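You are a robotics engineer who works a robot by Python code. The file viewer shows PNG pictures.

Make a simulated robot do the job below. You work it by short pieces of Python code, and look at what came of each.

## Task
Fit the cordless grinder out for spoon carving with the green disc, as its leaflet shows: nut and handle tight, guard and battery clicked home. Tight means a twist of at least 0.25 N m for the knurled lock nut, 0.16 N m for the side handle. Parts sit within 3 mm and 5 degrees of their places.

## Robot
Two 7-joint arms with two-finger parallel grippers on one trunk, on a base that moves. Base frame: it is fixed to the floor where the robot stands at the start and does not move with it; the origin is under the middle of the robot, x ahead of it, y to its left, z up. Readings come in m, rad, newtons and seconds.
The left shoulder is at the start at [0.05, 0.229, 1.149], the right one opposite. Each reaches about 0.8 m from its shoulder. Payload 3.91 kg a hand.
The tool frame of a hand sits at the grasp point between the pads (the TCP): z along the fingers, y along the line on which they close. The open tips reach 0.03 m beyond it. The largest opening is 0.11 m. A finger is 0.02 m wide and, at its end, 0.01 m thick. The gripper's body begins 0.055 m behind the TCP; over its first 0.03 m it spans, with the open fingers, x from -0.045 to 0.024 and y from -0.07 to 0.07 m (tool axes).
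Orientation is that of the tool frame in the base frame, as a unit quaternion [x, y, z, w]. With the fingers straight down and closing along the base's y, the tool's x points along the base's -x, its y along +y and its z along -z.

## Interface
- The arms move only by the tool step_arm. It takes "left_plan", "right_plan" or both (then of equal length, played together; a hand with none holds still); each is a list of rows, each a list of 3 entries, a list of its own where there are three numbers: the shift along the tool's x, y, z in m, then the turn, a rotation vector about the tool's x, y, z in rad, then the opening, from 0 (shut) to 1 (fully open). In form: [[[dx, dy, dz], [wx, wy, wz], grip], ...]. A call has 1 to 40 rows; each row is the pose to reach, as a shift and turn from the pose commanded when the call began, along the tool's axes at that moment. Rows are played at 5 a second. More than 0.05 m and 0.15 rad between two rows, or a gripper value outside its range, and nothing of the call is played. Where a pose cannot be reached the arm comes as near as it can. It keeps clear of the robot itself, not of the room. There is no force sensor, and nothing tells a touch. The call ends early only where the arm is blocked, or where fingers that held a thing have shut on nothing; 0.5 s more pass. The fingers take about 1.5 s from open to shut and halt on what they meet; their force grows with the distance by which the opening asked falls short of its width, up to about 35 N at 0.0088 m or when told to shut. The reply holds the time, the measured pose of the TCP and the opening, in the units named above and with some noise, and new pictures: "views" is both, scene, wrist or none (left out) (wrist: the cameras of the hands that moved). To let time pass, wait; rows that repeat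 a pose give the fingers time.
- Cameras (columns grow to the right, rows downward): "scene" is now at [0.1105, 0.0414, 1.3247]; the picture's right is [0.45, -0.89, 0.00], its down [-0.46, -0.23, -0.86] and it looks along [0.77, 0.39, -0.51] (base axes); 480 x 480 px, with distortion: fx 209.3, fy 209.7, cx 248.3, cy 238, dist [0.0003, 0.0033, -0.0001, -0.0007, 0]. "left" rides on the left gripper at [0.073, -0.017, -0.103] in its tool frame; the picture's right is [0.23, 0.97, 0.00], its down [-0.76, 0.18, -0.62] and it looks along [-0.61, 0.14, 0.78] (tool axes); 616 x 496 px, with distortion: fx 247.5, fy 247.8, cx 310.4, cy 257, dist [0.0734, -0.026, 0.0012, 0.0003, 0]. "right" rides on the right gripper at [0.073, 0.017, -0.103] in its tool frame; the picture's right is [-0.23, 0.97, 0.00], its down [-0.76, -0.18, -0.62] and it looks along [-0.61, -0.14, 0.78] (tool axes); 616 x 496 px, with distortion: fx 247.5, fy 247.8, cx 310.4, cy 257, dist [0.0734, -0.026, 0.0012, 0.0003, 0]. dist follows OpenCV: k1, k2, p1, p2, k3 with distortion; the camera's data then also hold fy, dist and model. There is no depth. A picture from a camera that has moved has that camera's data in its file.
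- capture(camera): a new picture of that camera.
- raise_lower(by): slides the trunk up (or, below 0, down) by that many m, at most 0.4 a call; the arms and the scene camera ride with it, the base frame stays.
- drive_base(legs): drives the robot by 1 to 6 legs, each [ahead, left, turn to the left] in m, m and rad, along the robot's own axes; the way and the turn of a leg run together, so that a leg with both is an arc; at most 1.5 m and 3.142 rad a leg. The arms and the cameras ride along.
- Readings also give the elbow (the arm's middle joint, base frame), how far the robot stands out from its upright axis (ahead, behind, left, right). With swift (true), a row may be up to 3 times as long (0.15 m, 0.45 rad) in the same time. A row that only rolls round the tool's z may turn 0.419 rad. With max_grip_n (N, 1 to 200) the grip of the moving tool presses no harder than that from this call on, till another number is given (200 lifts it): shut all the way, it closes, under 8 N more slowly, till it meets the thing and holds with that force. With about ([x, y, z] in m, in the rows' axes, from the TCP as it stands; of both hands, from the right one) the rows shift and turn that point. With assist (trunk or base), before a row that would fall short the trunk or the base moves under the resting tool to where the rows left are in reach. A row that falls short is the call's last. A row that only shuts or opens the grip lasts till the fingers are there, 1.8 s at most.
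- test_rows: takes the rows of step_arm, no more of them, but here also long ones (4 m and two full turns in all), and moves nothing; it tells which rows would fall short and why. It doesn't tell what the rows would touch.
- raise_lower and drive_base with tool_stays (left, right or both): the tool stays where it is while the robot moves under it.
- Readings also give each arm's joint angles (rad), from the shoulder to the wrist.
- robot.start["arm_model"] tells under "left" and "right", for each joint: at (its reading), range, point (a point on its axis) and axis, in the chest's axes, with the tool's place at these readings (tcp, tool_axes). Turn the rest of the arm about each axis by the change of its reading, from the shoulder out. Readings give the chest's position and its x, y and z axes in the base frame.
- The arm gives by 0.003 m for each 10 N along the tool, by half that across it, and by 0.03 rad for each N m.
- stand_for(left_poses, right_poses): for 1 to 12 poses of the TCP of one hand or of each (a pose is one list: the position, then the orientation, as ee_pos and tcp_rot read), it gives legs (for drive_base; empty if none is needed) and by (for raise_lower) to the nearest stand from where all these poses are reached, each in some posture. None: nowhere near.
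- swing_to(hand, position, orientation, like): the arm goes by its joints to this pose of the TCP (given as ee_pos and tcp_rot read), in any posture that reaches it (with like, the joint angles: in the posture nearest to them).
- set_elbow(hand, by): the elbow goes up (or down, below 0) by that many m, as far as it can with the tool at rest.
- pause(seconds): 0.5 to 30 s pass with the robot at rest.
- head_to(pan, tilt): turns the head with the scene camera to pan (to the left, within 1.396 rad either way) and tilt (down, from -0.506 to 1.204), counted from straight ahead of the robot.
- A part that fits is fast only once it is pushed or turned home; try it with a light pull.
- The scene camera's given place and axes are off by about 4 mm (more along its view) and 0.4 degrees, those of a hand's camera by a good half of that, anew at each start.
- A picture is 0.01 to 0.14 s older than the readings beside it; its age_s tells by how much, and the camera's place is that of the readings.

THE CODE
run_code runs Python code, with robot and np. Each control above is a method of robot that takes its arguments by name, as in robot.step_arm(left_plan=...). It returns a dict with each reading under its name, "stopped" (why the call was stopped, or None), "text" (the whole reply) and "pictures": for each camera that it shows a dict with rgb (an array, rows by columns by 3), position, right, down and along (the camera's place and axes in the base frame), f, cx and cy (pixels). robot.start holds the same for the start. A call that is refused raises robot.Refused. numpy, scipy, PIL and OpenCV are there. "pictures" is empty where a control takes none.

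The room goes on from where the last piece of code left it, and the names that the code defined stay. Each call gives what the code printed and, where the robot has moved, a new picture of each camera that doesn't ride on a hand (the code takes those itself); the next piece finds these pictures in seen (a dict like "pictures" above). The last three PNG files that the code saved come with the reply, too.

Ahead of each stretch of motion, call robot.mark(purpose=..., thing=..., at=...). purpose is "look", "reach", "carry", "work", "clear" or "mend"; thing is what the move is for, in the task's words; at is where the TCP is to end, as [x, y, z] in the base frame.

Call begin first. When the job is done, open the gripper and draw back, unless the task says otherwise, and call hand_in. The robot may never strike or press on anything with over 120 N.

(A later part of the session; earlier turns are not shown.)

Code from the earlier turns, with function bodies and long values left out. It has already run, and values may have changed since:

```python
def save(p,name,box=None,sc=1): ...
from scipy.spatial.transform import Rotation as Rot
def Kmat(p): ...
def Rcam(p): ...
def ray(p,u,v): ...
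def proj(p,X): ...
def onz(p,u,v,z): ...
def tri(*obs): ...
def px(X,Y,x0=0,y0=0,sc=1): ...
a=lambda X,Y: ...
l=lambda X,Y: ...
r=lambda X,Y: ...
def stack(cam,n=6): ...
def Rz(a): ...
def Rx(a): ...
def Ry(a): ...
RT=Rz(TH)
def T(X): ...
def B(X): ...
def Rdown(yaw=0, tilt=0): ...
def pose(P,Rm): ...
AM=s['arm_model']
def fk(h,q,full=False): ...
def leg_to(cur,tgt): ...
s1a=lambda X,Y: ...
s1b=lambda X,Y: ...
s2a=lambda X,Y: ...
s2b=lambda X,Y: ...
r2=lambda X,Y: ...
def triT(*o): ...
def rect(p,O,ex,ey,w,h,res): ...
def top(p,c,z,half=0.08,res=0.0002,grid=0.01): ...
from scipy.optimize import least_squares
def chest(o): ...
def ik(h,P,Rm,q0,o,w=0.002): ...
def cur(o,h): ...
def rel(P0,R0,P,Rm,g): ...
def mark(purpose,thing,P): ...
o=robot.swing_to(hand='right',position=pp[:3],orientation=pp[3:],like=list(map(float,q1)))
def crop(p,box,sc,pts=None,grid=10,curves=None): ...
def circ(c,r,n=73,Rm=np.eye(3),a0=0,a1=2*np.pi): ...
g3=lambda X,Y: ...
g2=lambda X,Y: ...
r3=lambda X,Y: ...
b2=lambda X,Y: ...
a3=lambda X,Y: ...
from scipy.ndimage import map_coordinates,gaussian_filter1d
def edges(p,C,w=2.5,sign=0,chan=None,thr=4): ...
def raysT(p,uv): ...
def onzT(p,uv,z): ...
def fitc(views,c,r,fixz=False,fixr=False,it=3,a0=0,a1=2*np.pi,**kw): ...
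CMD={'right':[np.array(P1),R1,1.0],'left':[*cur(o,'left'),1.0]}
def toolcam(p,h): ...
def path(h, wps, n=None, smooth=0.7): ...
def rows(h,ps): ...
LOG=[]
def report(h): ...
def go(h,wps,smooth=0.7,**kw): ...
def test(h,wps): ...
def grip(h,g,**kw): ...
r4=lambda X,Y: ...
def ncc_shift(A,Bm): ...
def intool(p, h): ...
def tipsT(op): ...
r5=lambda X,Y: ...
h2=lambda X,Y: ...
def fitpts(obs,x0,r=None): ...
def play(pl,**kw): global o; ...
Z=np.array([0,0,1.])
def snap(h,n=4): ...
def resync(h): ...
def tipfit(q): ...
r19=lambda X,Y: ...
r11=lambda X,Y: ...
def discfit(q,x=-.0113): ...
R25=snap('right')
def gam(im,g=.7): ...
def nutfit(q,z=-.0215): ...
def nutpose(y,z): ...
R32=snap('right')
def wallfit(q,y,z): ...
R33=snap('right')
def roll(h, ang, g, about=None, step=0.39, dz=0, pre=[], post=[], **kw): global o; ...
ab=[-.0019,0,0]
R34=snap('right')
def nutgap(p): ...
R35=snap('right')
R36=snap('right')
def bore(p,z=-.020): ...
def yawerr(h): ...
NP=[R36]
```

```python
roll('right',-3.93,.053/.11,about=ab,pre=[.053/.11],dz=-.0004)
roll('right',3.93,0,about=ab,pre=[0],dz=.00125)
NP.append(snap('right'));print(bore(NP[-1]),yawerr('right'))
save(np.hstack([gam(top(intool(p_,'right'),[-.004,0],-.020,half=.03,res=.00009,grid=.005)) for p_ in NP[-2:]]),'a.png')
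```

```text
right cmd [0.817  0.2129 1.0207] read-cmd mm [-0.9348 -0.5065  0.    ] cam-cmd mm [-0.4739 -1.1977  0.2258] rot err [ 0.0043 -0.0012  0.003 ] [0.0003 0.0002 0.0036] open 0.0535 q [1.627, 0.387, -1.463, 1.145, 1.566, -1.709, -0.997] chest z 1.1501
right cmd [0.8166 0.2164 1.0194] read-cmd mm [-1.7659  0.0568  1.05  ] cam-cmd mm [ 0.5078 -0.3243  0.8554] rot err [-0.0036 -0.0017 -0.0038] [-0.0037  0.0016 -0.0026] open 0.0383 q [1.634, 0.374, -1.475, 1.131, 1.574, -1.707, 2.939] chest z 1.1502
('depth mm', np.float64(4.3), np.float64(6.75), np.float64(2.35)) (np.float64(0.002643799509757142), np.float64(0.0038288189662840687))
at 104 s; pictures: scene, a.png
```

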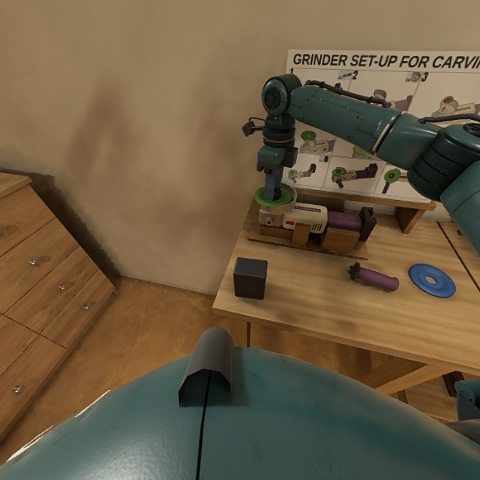

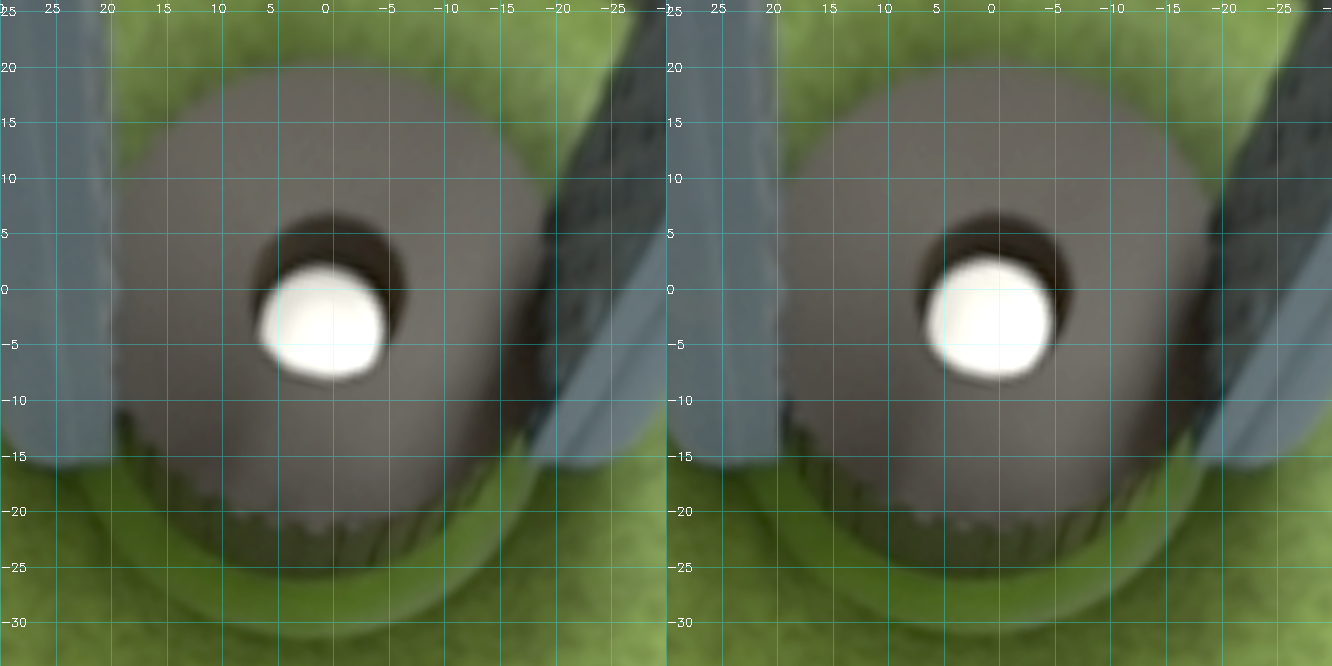

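```python
roll('right',-3.93,.053/.11,about=ab,pre=[.053/.11],dz=-.0005)
roll('right',3.93,0,about=ab,pre=[0],dz=.00125)
NP.append(snap('right'));print(bore(NP[-1]),yawerr('right'))
save(np.hstack([gam(top(intool(p_,'right'),[-.004,0],-.020,half=.03,res=.00009,grid=.005)) for p_ in NP[-2:]]),'a.png')
```

```text
right cmd [0.817  0.2129 1.0199] read-cmd mm [-0.461   0.2652 -0.05  ] cam-cmd mm [-1.0696  0.4886 -0.2976] rot err [ 0.0042  0.0016 -0.0014] [ 0.0008 -0.0002 -0.0006] open 0.0534 q [1.634, 0.386, -1.47, 1.141, 1.574, -1.709, -0.995] chest z 1.1488
right cmd [0.8166 0.2164 1.0187] read-cmd mm [-0.6003 -0.0498  0.6   ] cam-cmd mm [ 0.1891 -0.7822 -0.5046] rot err [-0.0008  0.0018 -0.001 ] [-0.0018  0.0021 -0.0009] open 0.0384 q [1.639, 0.374, -1.489, 1.129, 1.583, -1.698, 2.936] chest z 1.1491
('depth mm', np.float64(3.08), np.float64(6.65), np.float64(3.0)) (np.float64(0.000857087538140878), np.float64(0.0010124534565186245))
at 111 s; pictures: scene, a.png
```

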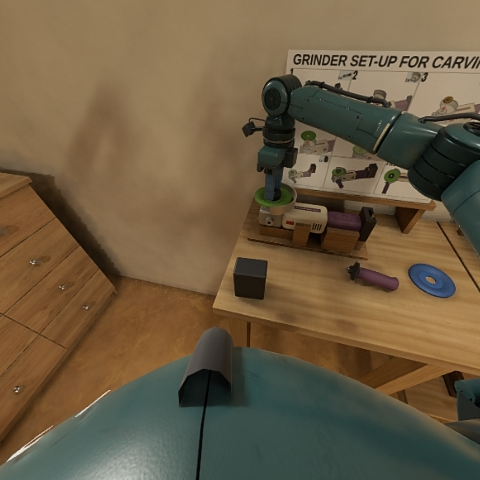

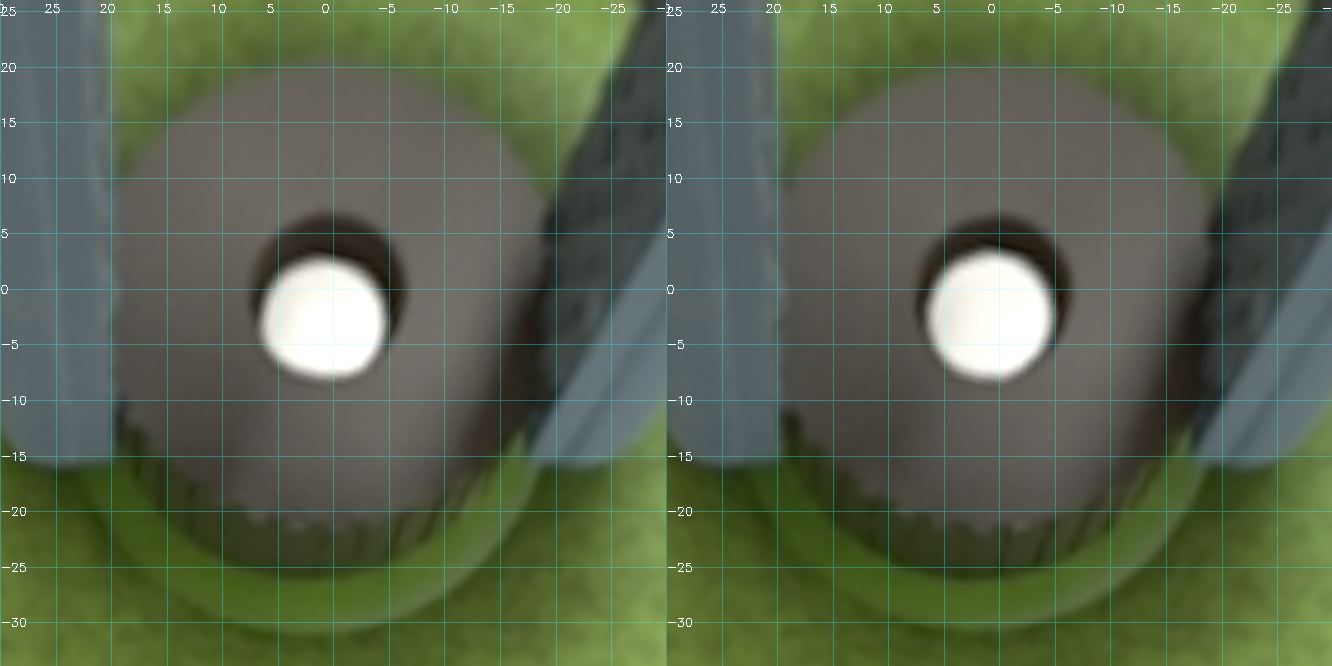

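```python
roll('right',-3.93,.053/.11,about=ab,pre=[.053/.11],dz=-.0012)
for k in range(3):
    roll('right',1.31,0,about=ab,pre=[0] if k==0 else [],dz=.00042)
    NP.append(snap('right'));print(bore(NP[-1],-.021),yawerr('right'))
    if o['stopped'] or np.mean(yawerr('right'))<-.006: break
save(np.hstack([gam(top(intool(p_,'right'),[-.004,0],-.021,half=.03,res=.00009,grid=.005)) for p_ in NP[-2:]]),'a.png')
```

```text
right cmd [0.817  0.2129 1.0199] read-cmd mm [0.1885 1.1752 0.5   ] cam-cmd mm [0.5353 0.9482 0.4721] rot err [0.0014 0.0015 0.0024] [0.0022 0.0008 0.0011] open 0.0535 q [1.635, 0.382, -1.47, 1.136, 1.574, -1.709, -0.998] chest z 1.1489
right cmd [0.8147 0.2132 1.0195] read-cmd mm [-0.602   0.9012  0.32  ] cam-cmd mm [0.9254 0.5697 1.2788] rot err [ 0.0023 -0.0016 -0.0002] [ 0.0003 -0.0008 -0.0007] open 0.0385 q [1.627, 0.389, -1.468, 1.154, 1.567, -1.705, 0.323] chest z 1.1514
('depth mm', np.float64(2.89), np.float64(5.9), np.float64(2.4)) (np.float64(0.0006796837752405893), np.float64(0.00019362709819779019))
right cmd [0.8144 0.2155 1.0191] read-cmd mm [-1.3706  0.7739  2.04  ] cam-cmd mm [-0.3969  0.1007  0.7516] rot err [-0.0009 -0.0018 -0.    ] [-0.0022  0.     -0.0015] open 0.0411 q [1.62, 0.379, -1.45, 1.148, 1.553, -1.717, 1.637] chest z 1.1511
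('depth mm', np.float64(2.37), np.float64(6.85), np.float64(3.65)) (np.float64(0.0015256675321424962), np.float64(3.7326262872923016e-05))
right cmd [0.8166 0.2164 1.0186] read-cmd mm [-0.6638  2.6327  1.06  ] cam-cmd mm [-0.123   2.9174  0.0274] rot err [ 0.0016 -0.0081  0.009 ] [ 0.0033 -0.0061  0.0086] open 0.0402 q [1.628, 0.374, -1.464, 1.14, 1.56, -1.702, 2.936] chest z 1.1504
('depth mm', np.float64(2.19), np.float64(10.2), np.float64(7.05)) (np.float64(-0.008581573047798151), np.float64(-0.008972968826046307))
at 121 s; pictures: scene, a.png
```

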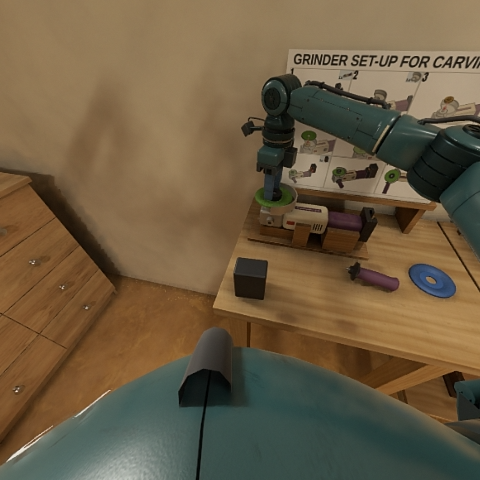

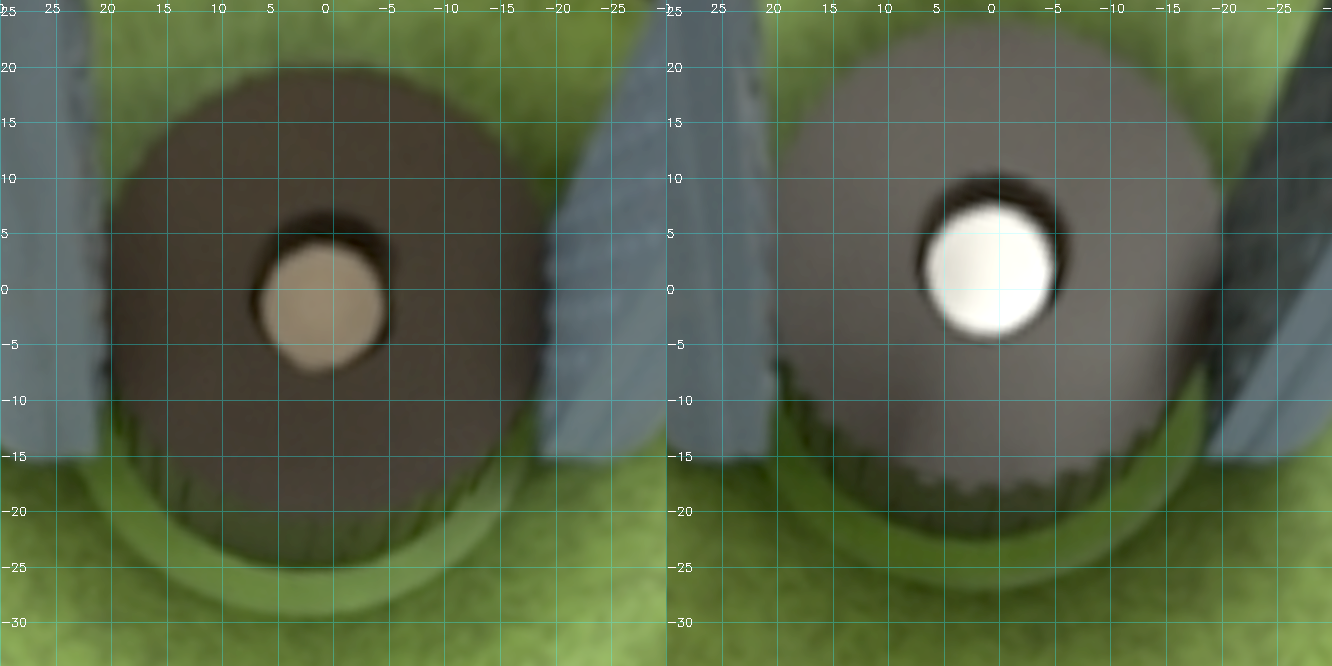

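```python
roll('right',-1.70,.053/.11,about=ab,pre=[.053/.11],dz=.0003)
grip('right',0,max_grip_n=28)
TP=[snap('right')];print(bore(TP[-1],-.021),yawerr('right'))
for k in range(6):
    roll('right',.025,0,about=ab)
    TP.append(snap('right'));print(bore(TP[-1],-.021),yawerr('right'))
    if o['stopped'] or np.mean(yawerr('right'))<-.015: break
save(np.hstack([gam(top(intool(p_,'right'),[-.004,0],-.021,half=.03,res=.00009,grid=.005)) for p_ in (TP[0],TP[-1])]),'a.png')
```

```text
right cmd [0.8142 0.2148 1.0183] read-cmd mm [-0.6514 -0.0826 -0.24  ] cam-cmd mm [-0.6302  0.6289 -0.2827] rot err [ 0.0019 -0.0006  0.0032] [0.0009 0.0003 0.004 ] open 0.0534 q [1.621, 0.382, -1.457, 1.152, 1.56, -1.709, 1.243] chest z 1.1511
right cmd [0.8142 0.2148 1.0183] read-cmd mm [-0.6834 -0.6201  0.96  ] cam-cmd mm [ 0.0985 -0.5366  0.0308] rot err [-0.0044 -0.0008  0.0075] [-0.0033  0.0017  0.0041] open 0.0391 q [1.621, 0.384, -1.459, 1.152, 1.56, -1.712, 1.239] chest z 1.1511
('depth mm', np.float64(2.62), np.float64(6.6), np.float64(3.25)) (np.float64(-0.00413501726316704), np.float64(-0.0074685709490974255))
right cmd [0.8142 0.2149 1.0183] read-cmd mm [-0.7806 -0.6246  0.96  ] cam-cmd mm [-0.4419 -0.0242 -0.9619] rot err [-0.0031 -0.0032  0.0302] [-0.0043 -0.0009  0.03  ] open 0.0389 q [1.621, 0.384, -1.459, 1.155, 1.559, -1.714, 1.244] chest z 1.1511
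('depth mm', np.float64(2.62), np.float64(6.6), np.float64(3.25)) (np.float64(-0.029956620132273896), np.float64(-0.030178447126062706))
at 124 s; pictures: scene, a.png
```

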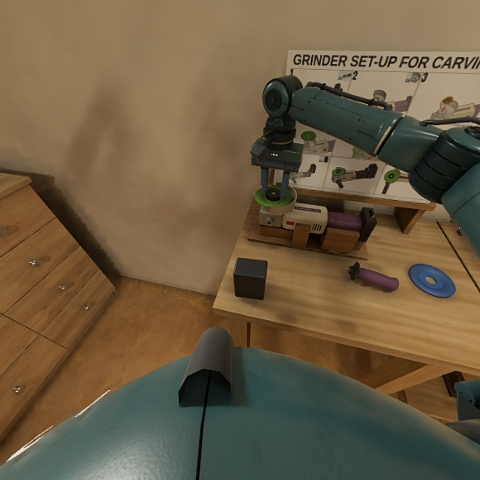

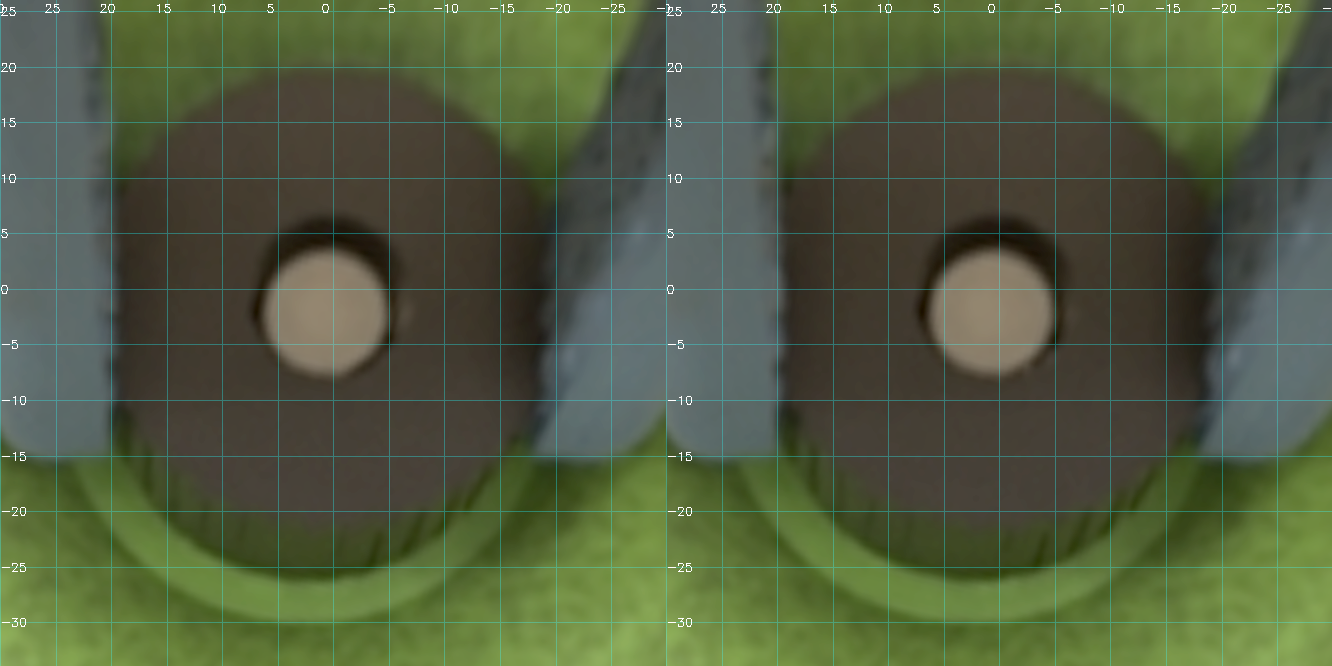

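```python
roll('right',.03,0,about=ab,post=[0])
TP.append(snap('right'));print(bore(TP[-1],-.021),yawerr('right'))
save(np.hstack([gam(top(intool(p_,'right'),[-.004,0],-.021,half=.03,res=.00009,grid=.005)) for p_ in (TP[-2],TP[-1])]),'a.png')
save(TP[-1],'b.png',sc=2)
```

```text
right cmd [0.8142 0.2149 1.0183] read-cmd mm [-1.0191 -0.4625  0.96  ] cam-cmd mm [-0.4491  0.0127 -0.4474] rot err [-0.0044 -0.0007  0.024 ] [-0.0063  0.0014  0.0248] open 0.039 q [1.621, 0.384, -1.457, 1.154, 1.557, -1.716, 1.279] chest z 1.1511
('depth mm', np.float64(2.13), np.float64(6.8), np.float64(3.75)) (np.float64(-0.024772986204164023), np.float64(-0.02398434584723756))
at 125 s; pictures: scene, a.png, b.png
```

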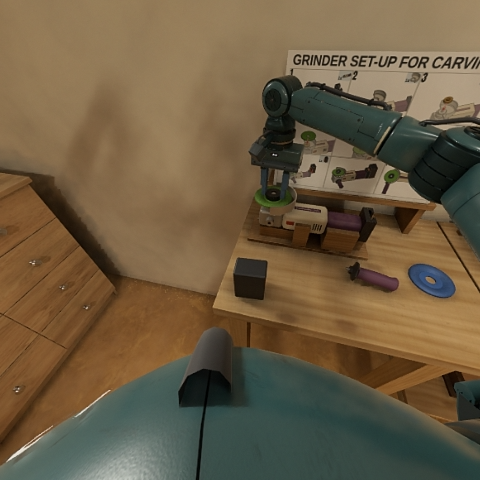

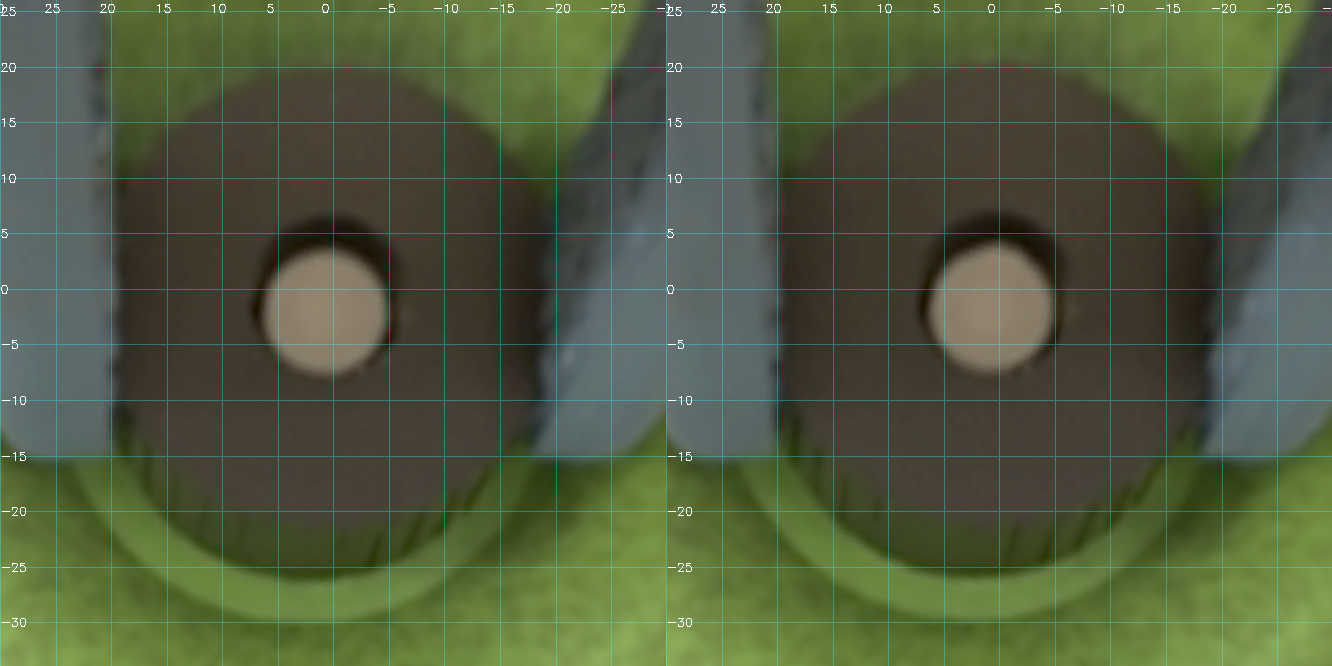

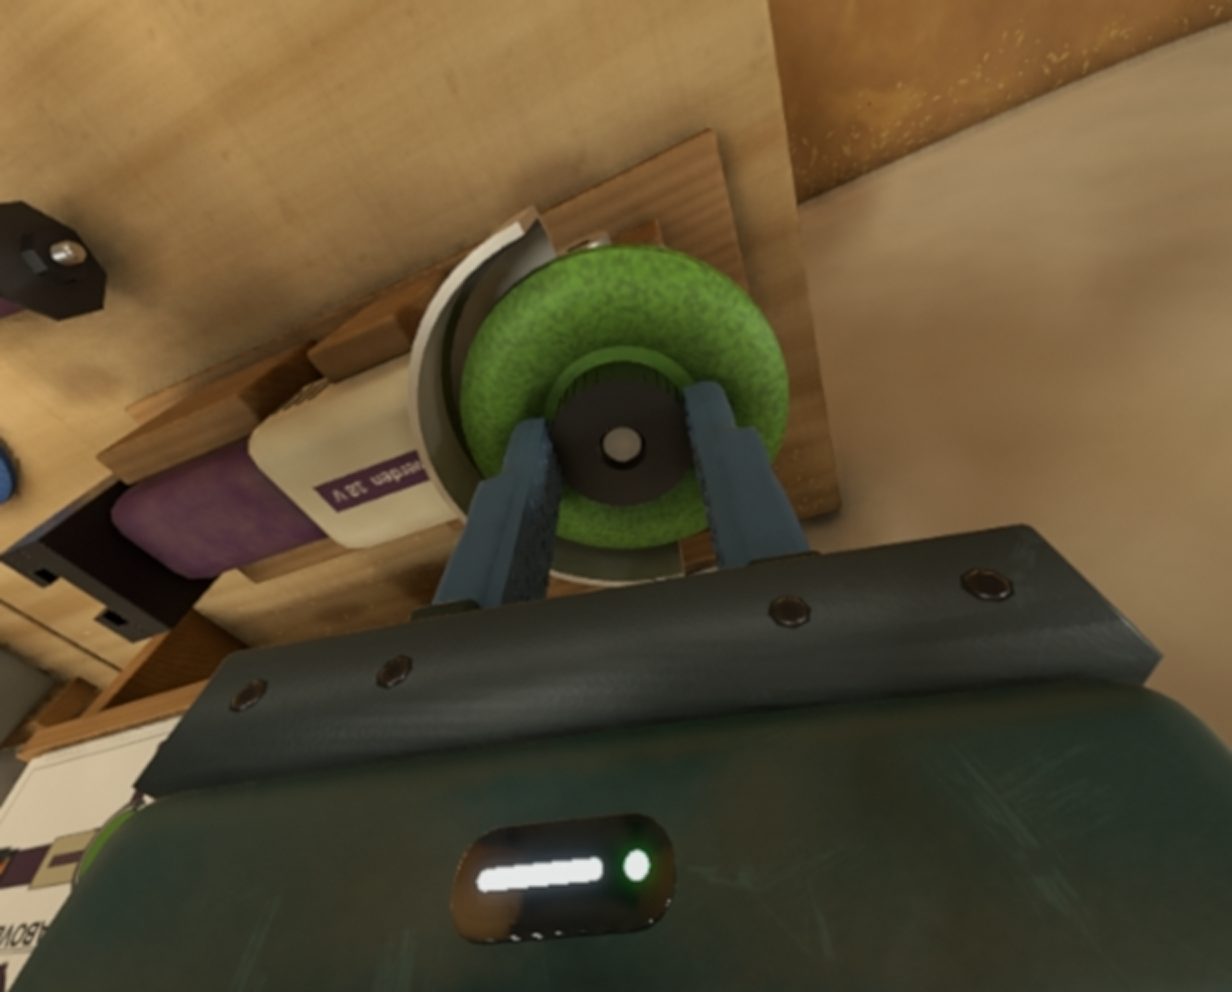

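```python
yh=1.44;Rh=Rdown(yh);Ph=np.array([.696,-.055,.955])
P_=CMD['right'][0].copy()
mark('clear','lock nut',P_+Z*.035)
grip('right',.056/.11)
mark('reach','side handle',Ph-Z*.07)
go('right',[(P_+Z*.036,None,None,.018),([.73,.06,1.05],Rdown(.9),None,.042),(Ph+[.003,.01,.04],Rdown(1.35),.5,.04),(Ph,Rh,.5,.025)],smooth=.9)
R40=snap('right');q40=intool(R40,'right');save(R40,'a.png',sc=2)
save(gam(top(q40,[0,0],.870-.955,half=.075,res=.00013,grid=.005)),'b.png')
S6=stack('scene');save(S6,'c.png',(240,170,320,250),12)
```

```text
right cmd [0.8142 0.2149 1.0183] read-cmd mm [-1.4926  0.6447  0.76  ] cam-cmd mm [-0.9559  2.0284 -0.3625] rot err [-0.0038  0.0012  0.0079] [-0.0041  0.0021  0.0066] open 0.0561 q [1.621, 0.379, -1.457, 1.148, 1.559, -1.716, 1.297] chest z 1.1511
right cmd [ 0.696 -0.055  0.955] read-cmd mm [ 0.2866 -0.0161  1.2   ] cam-cmd mm [-0.2233 -0.8721  0.1692] rot err [-0.0008 -0.0027  0.0046] [ 0.0001 -0.0024  0.0027] open 0.0561 q [1.414, 1.375, -1.41, 2.093, 1.546, -1.592, -0.382] chest z 1.1492
at 129 s; pictures: scene, a.png, b.png, c.png
```

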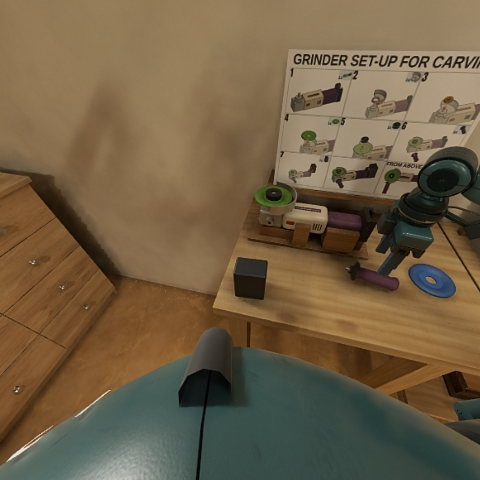

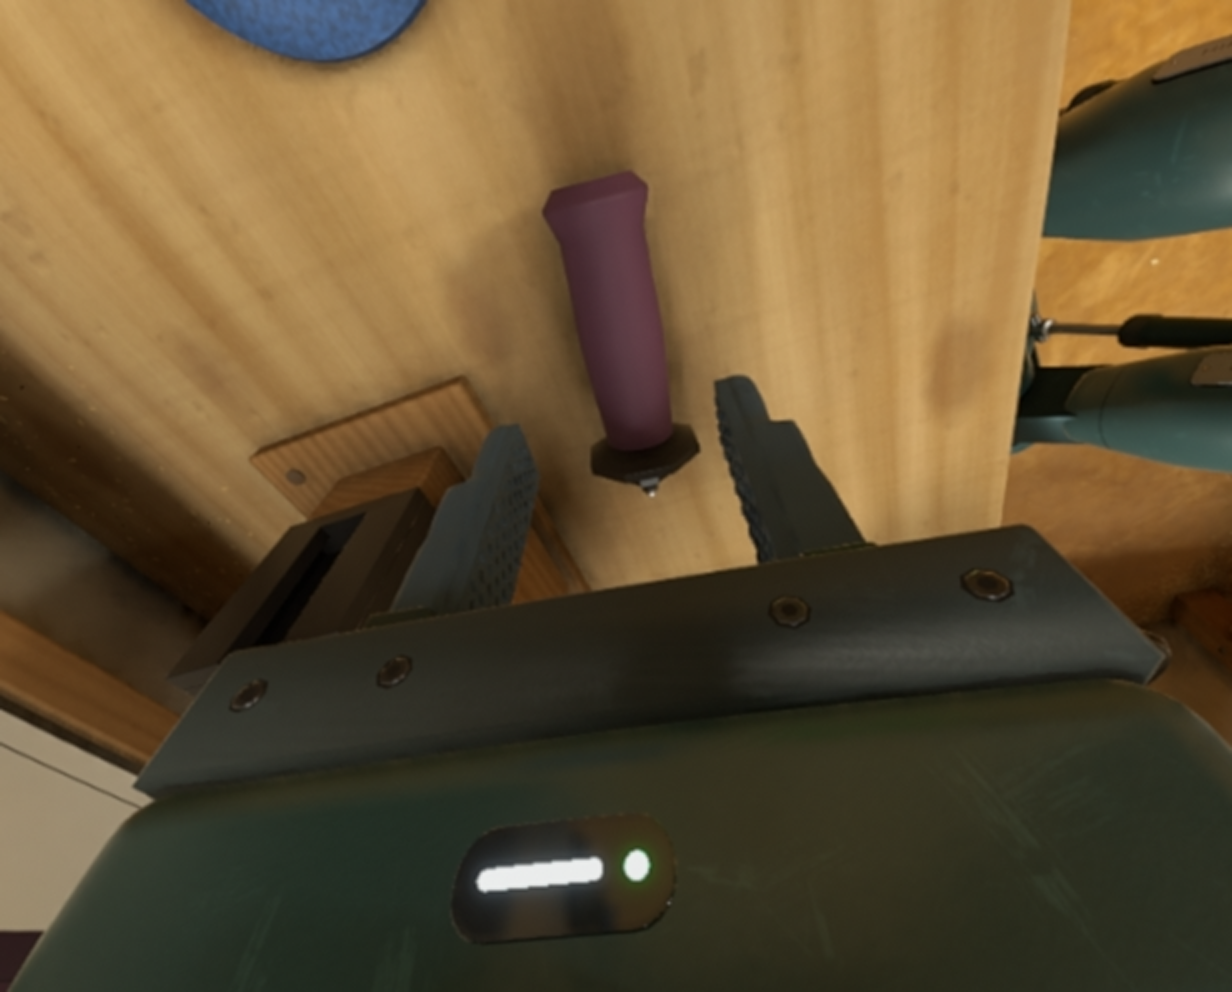

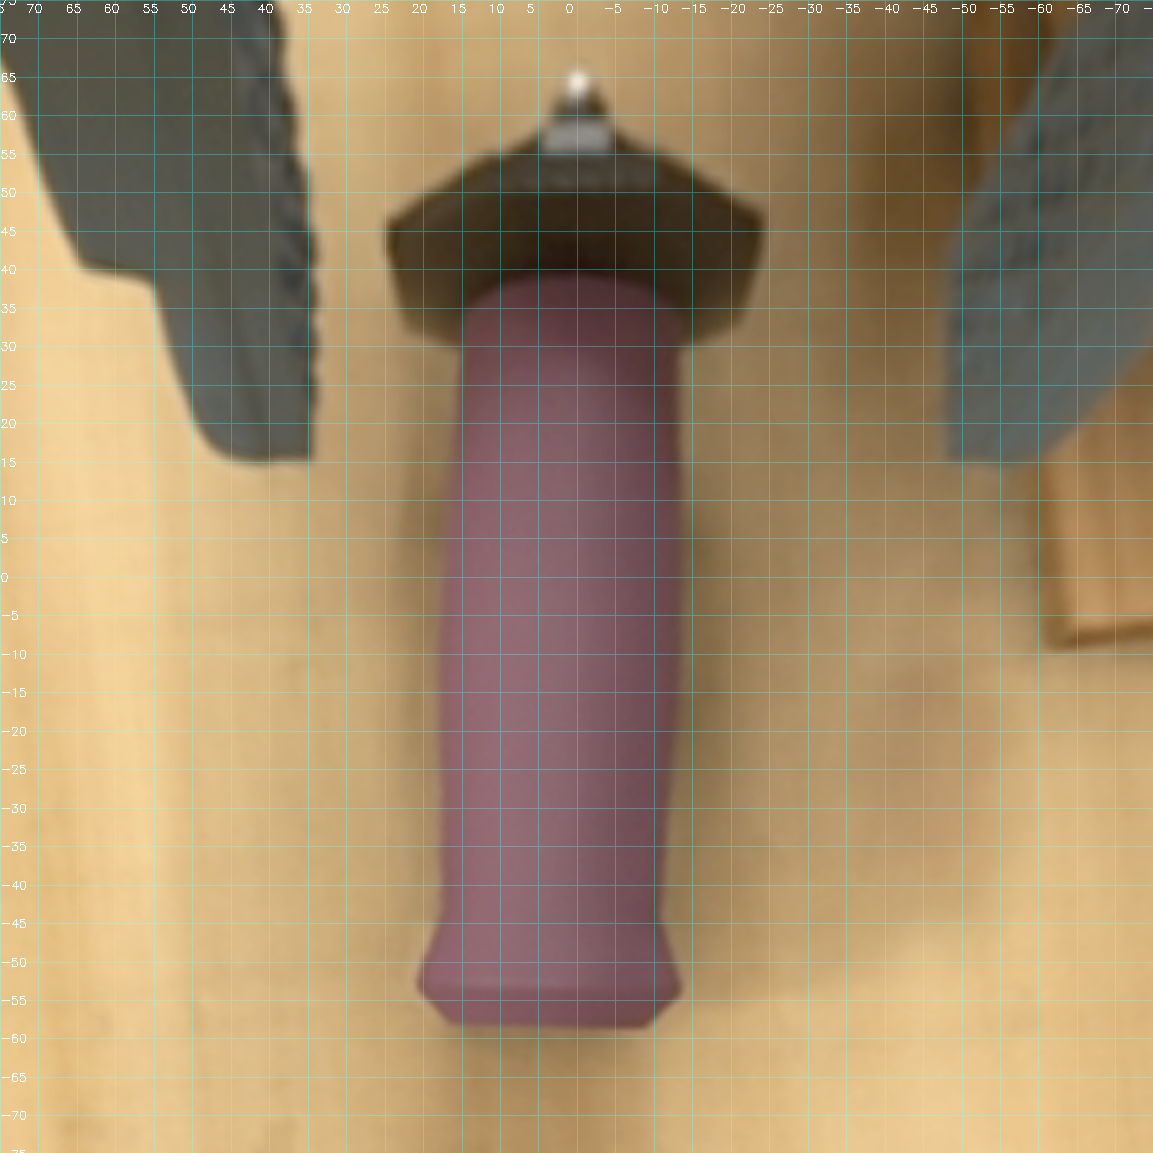

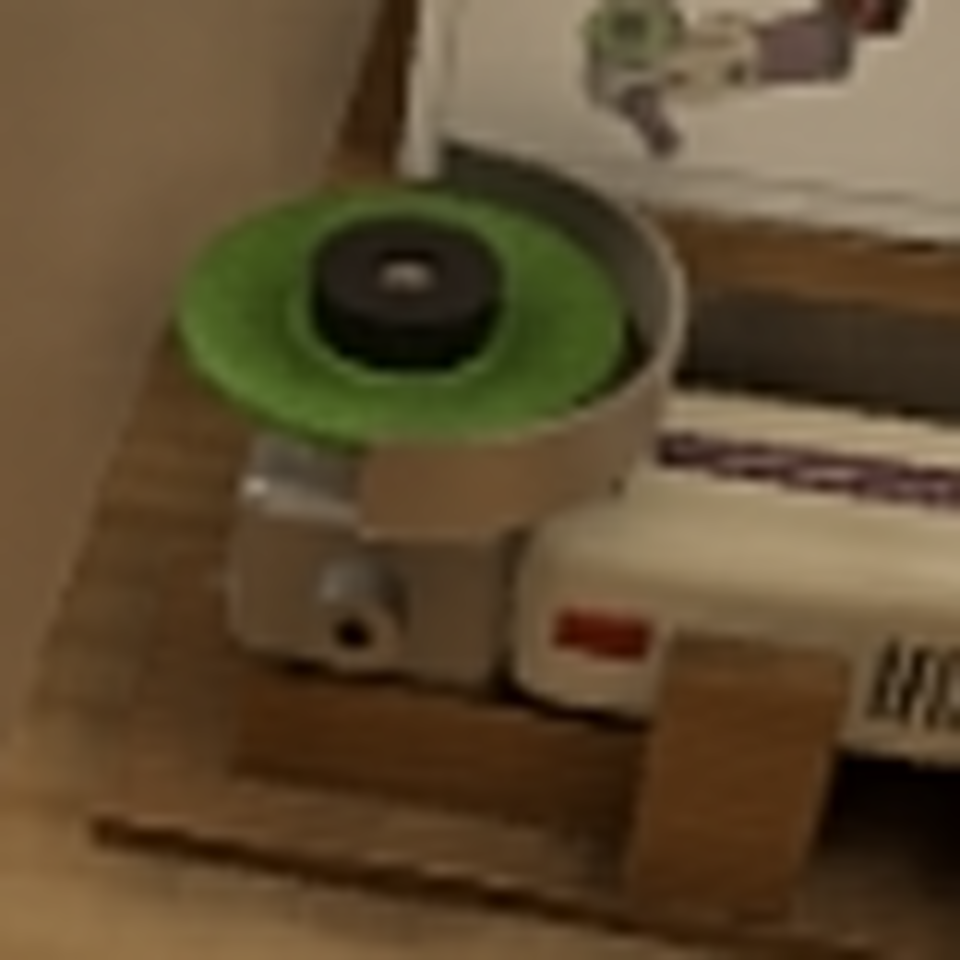

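```python
def Rax(roll=0,yaw=-.005,pitch=0): return Rz(yaw)@Ry(-pitch)@np.array([[0,0,1.],[0,-1,0],[1,0,0]])@Rz(roll)
print(cur(o,'left'),o['left_joint angles'])
CMD['left']=[*cur(o,'left'),1.0]
PL0=np.array([.575,.215,1.02])
for q0_ in([0.3,.9,0,1.7,0,1,-1],[0.3,.9,0,1.7,1.5,-1,0],[0.3,.9,0,1.7,-1.5,1,0],o['left_joint angles']):
    print(ik('left',PL0,Rax(-1.57),q0_,o),ik('left',[.675,.215,.925],Rax(0),q0_,o),sep='\n');print()
test('left',[(PL0,Rax(-1.57)),([.64,.215,1.02],Rax(-1.57)),([.655,.215,.925],Rax(-1.9)),([.68,.215,.925],Rax(0)),([.68,.215,.925],Rax(1.9))])
r25=lambda X,Y:(R25,*px(X,Y,sc=2));r32=lambda X,Y:(R32,*px(X,Y,sc=2));r34=lambda X,Y:(R34,*px(X,Y,sc=2))
print('bat top',triT(r32(1056,424),r34(223,568),r25(1215,108)),triT(r32(1141,433),a3(1015,368)),triT(r25(1148,325),r34(85,480)))
print('rail',triT(r25(990,162),r32(919,376),r34(352,426)),triT(r25(981,251),r32(881,428),r34(303,375)),triT(r25(1083,178),r32(958,431),r34(299,484)),triT(r25(1063,281),r32(927,482),r34(234,430)))
```

```text
(array([0.3928, 0.5317, 1.2073]), array([[-0.9408, -0.339 , -0.0021],
       [-0.339 ,  0.9408, -0.0019],
       [ 0.0026, -0.0011, -1.    ]])) [0.119, 2.166, 0.487, 2.061, -0.75, 1.738, -2.459]
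(array([-0.4516, -0.2624, -0.8723,  2.3248, -0.7678, -0.5531, -1.4311]), 0.0001, array([0.1224, 0.2514, 0.8777]))
(array([ 0.009 , -0.0776, -0.8383,  1.8552, -1.0312, -0.5787, -2.2429]), 0.0001, array([0.229 , 0.3497, 0.8414]))

(array([ 0.357 ,  0.1859, -1.3097,  2.325 , -0.8876, -1.2984, -0.6396]), 0.0001, array([0.2935, 0.455 , 0.8622]))
(array([-0.2081, -0.3152, -0.6293,  1.8554,  2.2845,  0.3066,  0.4471]), 0.0001, array([0.1953, 0.2648, 0.861 ]))

(array([-0.1702, -0.0544, -0.9931,  2.3246, -0.919 , -0.8235, -1.0566]), 0.0001, array([0.1729, 0.3351, 0.8431]))
(array([ 0.1333,  0.0214, -0.9594,  1.8548, -1.0262, -0.719 , -2.1019]), 0.0001, array([0.2534, 0.3895, 0.8431]))

(array([-1.1519,  2.5656,  1.1427,  2.5133, -2.8623,  1.1156, -2.816 ]), 0.1258, array([0.3838, 0.61  , 1.2514]))
(array([-1.1519,  2.5656,  0.7745,  2.321 , -0.2719, -0.8671, -0.9174]), 0.1695, array([0.3829, 0.6134, 1.245 ]))

left hand would fall short: row 1, 2, 3, 4, 5 (row 1: joint 4 at its end (1 is at the shoulder); short by 0.265 m and 1.501 rad; another posture of the arm reaches the last pose; with assist the robot looks for a place from which the rows are in reach)
bat top (array([0.6222, 0.1991, 0.947 ]), array([0.0088, 0.0177, 0.009 ])) (array([0.5845, 0.1933, 0.9369]), array([0.0007, 0.0007])) (array([0.6293, 0.2587, 0.9635]), array([0.0121, 0.0121]))
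rail (array([0.639 , 0.2129, 0.8566]), array([0.0031, 0.0016, 0.0017])) (array([0.6379, 0.2488, 0.857 ]), array([0.0009, 0.001 , 0.0018])) (array([0.6444, 0.2147, 0.9203]), array([0.0036, 0.0032, 0.0038])) (array([0.6385, 0.2483, 0.9177]), array([0.002 , 0.0017, 0.0037]))
at 129 s; pictures: scene
```

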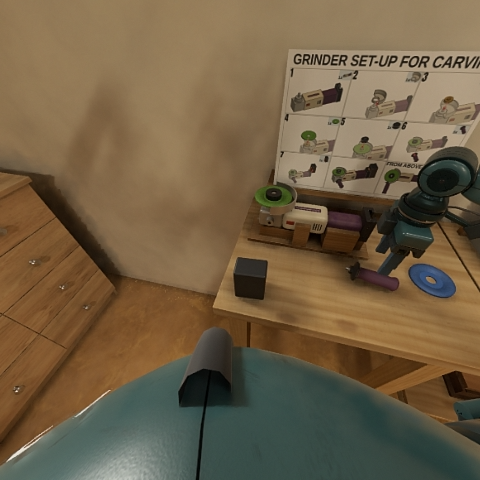

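```python
def ikall(h,P,Rm,n=40,seed=0):
    rng=np.random.default_rng(seed);rg=np.array(AM[h]['range']);out=[]
    for i in range(n):
        q,e,el=ik(h,P,Rm,rng.uniform(rg[:,0],rg[:,1]),o,w=1e-4)
        if e<5e-4: out.append((q,el))
    return out
def iksw(h,P,Rm,q0,q2):
    cp,cR=chest(o);Pc=cR.T@(B(P)-cp);Rc=cR.T@RT@Rm
    def f(q):
        p_,r_=fk(h,q);return np.r_[p_-Pc,0.2*Rot.from_matrix(r_@Rc.T).as_rotvec(),.2*(q[1]-q2)]
    r_=least_squares(f,q0);return r_.x,round(float(np.linalg.norm(r_.fun)),4),T(cR@fk(h,r_.x,True)[2][3]+cp)
for P in([.675,.215,.925],[.672,.215,1.05]):
    q=np.array([.13,.02,-.96,1.85,-1.03,-.72,-2.1])
    for q2 in(-.1,.1,.3,.5,.7,.85,1.0):
        q,e,el=iksw('left',P,Rax(0),q,q2);print(q,e,el)
    print()
```

```text
[-0.0152 -0.1    -0.8149  1.8552 -1.0279 -0.5502 -2.2758] 0.0 [0.2245 0.3411 0.842 ]
[ 0.2623  0.1    -1.0853  1.8552 -0.9956 -0.8515 -1.9867] 0.0 [0.2802 0.4237 0.852 ]
[ 0.7607  0.2565 -1.5707  1.8789 -0.7959 -1.2306 -1.6106] 0.0116 [0.3783 0.5079 0.9283]
[ 0.7729  0.3424 -1.5708  1.937  -0.7869 -1.1481 -1.5907] 0.0417 [0.3679 0.5317 0.9353]
[ 0.7867  0.4277 -1.5707  1.991  -0.7774 -1.0666 -1.5688] 0.072 [0.3566 0.5544 0.9441]
[ 0.798   0.4914 -1.5708  2.0296 -0.77   -1.007  -1.5516] 0.0947 [0.3474 0.5705 0.9518]
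[ 0.8096  0.5548 -1.5708  2.0671 -0.7627 -0.9493 -1.5342] 0.1174 [0.3377 0.5857 0.9602]

[ 0.2871 -0.1    -0.936   2.0898 -0.6912 -1.005  -2.5196] 0.0 [0.309  0.3699 0.8582]
[ 0.6423  0.1    -1.1905  2.0898 -0.6157 -1.2631 -2.1527] 0.0 [0.3769 0.4576 0.9051]
[ 1.1291  0.2451 -1.5708  2.1175 -0.4134 -1.4584 -1.6986] 0.0153 [0.4416 0.527  1.0185]
[ 1.1352  0.3425 -1.5708  2.1661 -0.4078 -1.3471 -1.6778] 0.044 [0.4265 0.5529 1.0231]
[ 1.1442  0.4408 -1.5708  2.2107 -0.4005 -1.2347 -1.6551] 0.0726 [0.4093 0.5774 1.0296]
[ 1.1524  0.5147 -1.5708  2.2424 -0.3943 -1.1517 -1.6377] 0.094 [0.3952 0.5946 1.0356]
[ 1.1616  0.5884 -1.5708  2.2731 -0.3879 -1.0712 -1.6203] 0.1154 [0.38   0.6107 1.0422]
at 129 s; pictures: none, as the robot has not moved
```

```python
def ikq(h,P,Rm,q0,i,val):
    cp,cR=chest(o);Pc=cR.T@(B(P)-cp);Rc=cR.T@RT@Rm
    def f(q):
        p_,r_=fk(h,q);return np.r_[p_-Pc,0.2*Rot.from_matrix(r_@Rc.T).as_rotvec(),.2*(q[i]-val)]
    r_=least_squares(f,q0);return r_.x,round(float(np.linalg.norm(r_.fun)),4),T(cR@fk(h,r_.x,True)[2][3]+cp)
PL=np.array([.655,.39,1.0])
for q3 in(-1.57,-1.8,-2.0,-2.2):
    print(ikq('left',[.675,.215,.925],Rax(0),[.9,.2,q3,1.85,-.6,-1.3,-1.4],2,q3));print(ikq('left',PL,Rax(-1.57),[.9,.8,q3,2.1,-.6,-1,0],2,q3));print()
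qL=ikq('left',PL,Rax(-1.57),[.9,.8,-1.9,2.1,-.6,-1,0],2,-1.9)[0]
q0=np.array(o['left_joint angles']);cp,cR=chest(o)
for t in np.linspace(0,1,11):
    P,Rt,pts,_=fk('left',q0+(qL-q0)*t,True);print(T(cR@P+cp),T(cR@Rt[:,2]),T(cR@pts[5]+cp))
```

```text
(array([ 0.7558,  0.2234, -1.57  ,  1.8553, -0.7995, -1.2615, -1.618 ]), 0.0, array([0.3819, 0.4984, 0.926 ]))
(array([ 1.0358,  0.8201, -1.57  ,  2.2328, -0.5713, -1.0848,  0.0895]), 0.0, array([0.3113, 0.6472, 1.0339]))

(array([ 0.9898,  0.197 , -1.8   ,  1.8553, -0.6692, -1.421 , -1.4373]), 0.0, array([0.4262, 0.5063, 0.9764]))
(array([ 1.2466,  0.8034, -1.8   ,  2.2328, -0.5638, -1.1656,  0.2297]), 0.0, array([0.3326, 0.6512, 1.0719]))

(array([ 1.1936,  0.128 , -2.    ,  1.8553, -0.527 , -1.5448, -1.2557]), 0.0, array([0.4614, 0.4977, 1.0273]))
(array([ 1.4284,  0.7592, -2.    ,  2.2328, -0.5462, -1.2397,  0.3575]), 0.0, array([0.3527, 0.6484, 1.1073]))

(array([ 1.3982,  0.0082, -2.2   ,  1.8554, -0.345 , -1.6482, -1.0347]), 0.0, array([0.4908, 0.4709, 1.0843]))
(array([ 1.607 ,  0.6804, -2.2   ,  2.2328, -0.515 , -1.3209,  0.5016]), 0.0, array([0.3752, 0.6377, 1.1465]))

[0.3935 0.5319 1.207 ] [ 0.0037 -0.0003 -1.    ] [0.3929 0.532  1.397 ]
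[0.4297 0.5374 1.1796] [ 0.2502 -0.2547 -0.9341] [0.3822 0.5858 1.3571]
[0.4704 0.5394 1.162 ] [ 0.4796 -0.4391 -0.7597] [0.3793 0.6229 1.3064]
[0.5123 0.5389 1.1504] [ 0.6617 -0.5348 -0.5255] [0.3866 0.6405 1.2502]
[0.5532 0.5345 1.1399] [ 0.788  -0.5441 -0.288 ] [0.4035 0.6379 1.1946]
[0.5912 0.5237 1.1266] [ 0.868  -0.4875 -0.0939] [0.4263 0.6163 1.1444]
[0.6242 0.5041 1.1083] [ 0.9185 -0.3942  0.0303] [0.4497 0.579  1.1025]
[0.6495 0.4758 1.0847] [ 0.9533 -0.2909  0.0814] [0.4683 0.5311 1.0692]
[0.6638 0.4425 1.057 ] [ 0.9785 -0.1925  0.0743] [0.4779 0.4791 1.0429]
[0.6654 0.4111 1.0275] [ 0.9943 -0.0998  0.036 ] [0.4764 0.4301 1.0206]
[0.655 0.39  1.   ] [ 1.    -0.005 -0.   ] [0.465 0.391 1.   ]
at 129 s; pictures: none, as the robot has not moved
```

```python
qL=ikq('left',PL,Rax(-1.57),[1.5,.7,-2.15,2.2,-.5,-1.3,.45],2,-2.15)[0]
mark('reach','side handle',PL)
pp=pose(PL,Rax(-1.57))
o=robot.swing_to(hand='left',position=pp[:3],orientation=pp[3:],like=list(map(float,qL)))
CMD['left']=[PL.copy(),Rax(-1.57),1.0];print(o['stopped']);report('left');report('right')
yh2=yh-.029;Rh2=Rdown(yh2,.075);Ph2=Ph+Rz(yh)@[.003,.0015,0];Ph2[2]=.886
mark('reach','side handle',Ph2)
go('right',[(Ph2+Z*.02,Rh2,.046/.11,.022),(Ph2,Rh2,.044/.11,.012)])
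R41=snap('right');q41=intool(R41,'right');save(R41,'a.png',sc=2)
save(gam(top(q41,[0,0],-.015,half=.075,res=.00013,grid=.005)),'b.png')
L1=snap('left');save(L1,'c.png',sc=2)
```

```text
None
left cmd [0.655 0.39  1.   ] read-cmd mm [ 0.4372 -2.1329  0.7   ] cam-cmd mm [-0.865  -0.2501 -1.0825] rot err [0.002  0.0035 0.0026] [0.0042 0.004  0.0024] open 0.1101 q [1.491, 0.737, -2.068, 2.231, -0.534, -1.264, 0.401] chest z 1.1494
right cmd [ 0.696 -0.055  0.955] read-cmd mm [ 0.244  -0.1066  1.2   ] cam-cmd mm [-0.2389 -0.9168  0.129 ] rot err [-0.001   0.0018  0.0018] [-0.0002 -0.0017  0.0005] open 0.0561 q [1.414, 1.375, -1.41, 2.091, 1.546, -1.592, -0.38] chest z 1.1494
right cmd [ 0.6949 -0.0518  0.886 ] read-cmd mm [-0.3841 -0.365   1.9   ] cam-cmd mm [ 0.5877 -0.4633  1.5033] rot err [-0.0013 -0.0018  0.0023] [-0.0024 -0.0043  0.0028] open 0.0445 q [1.258, 1.391, -1.48, 2.075, 1.442, -1.339, -0.379] chest z 1.1495
at 135 s; pictures: scene, a.png, b.png, c.png
```

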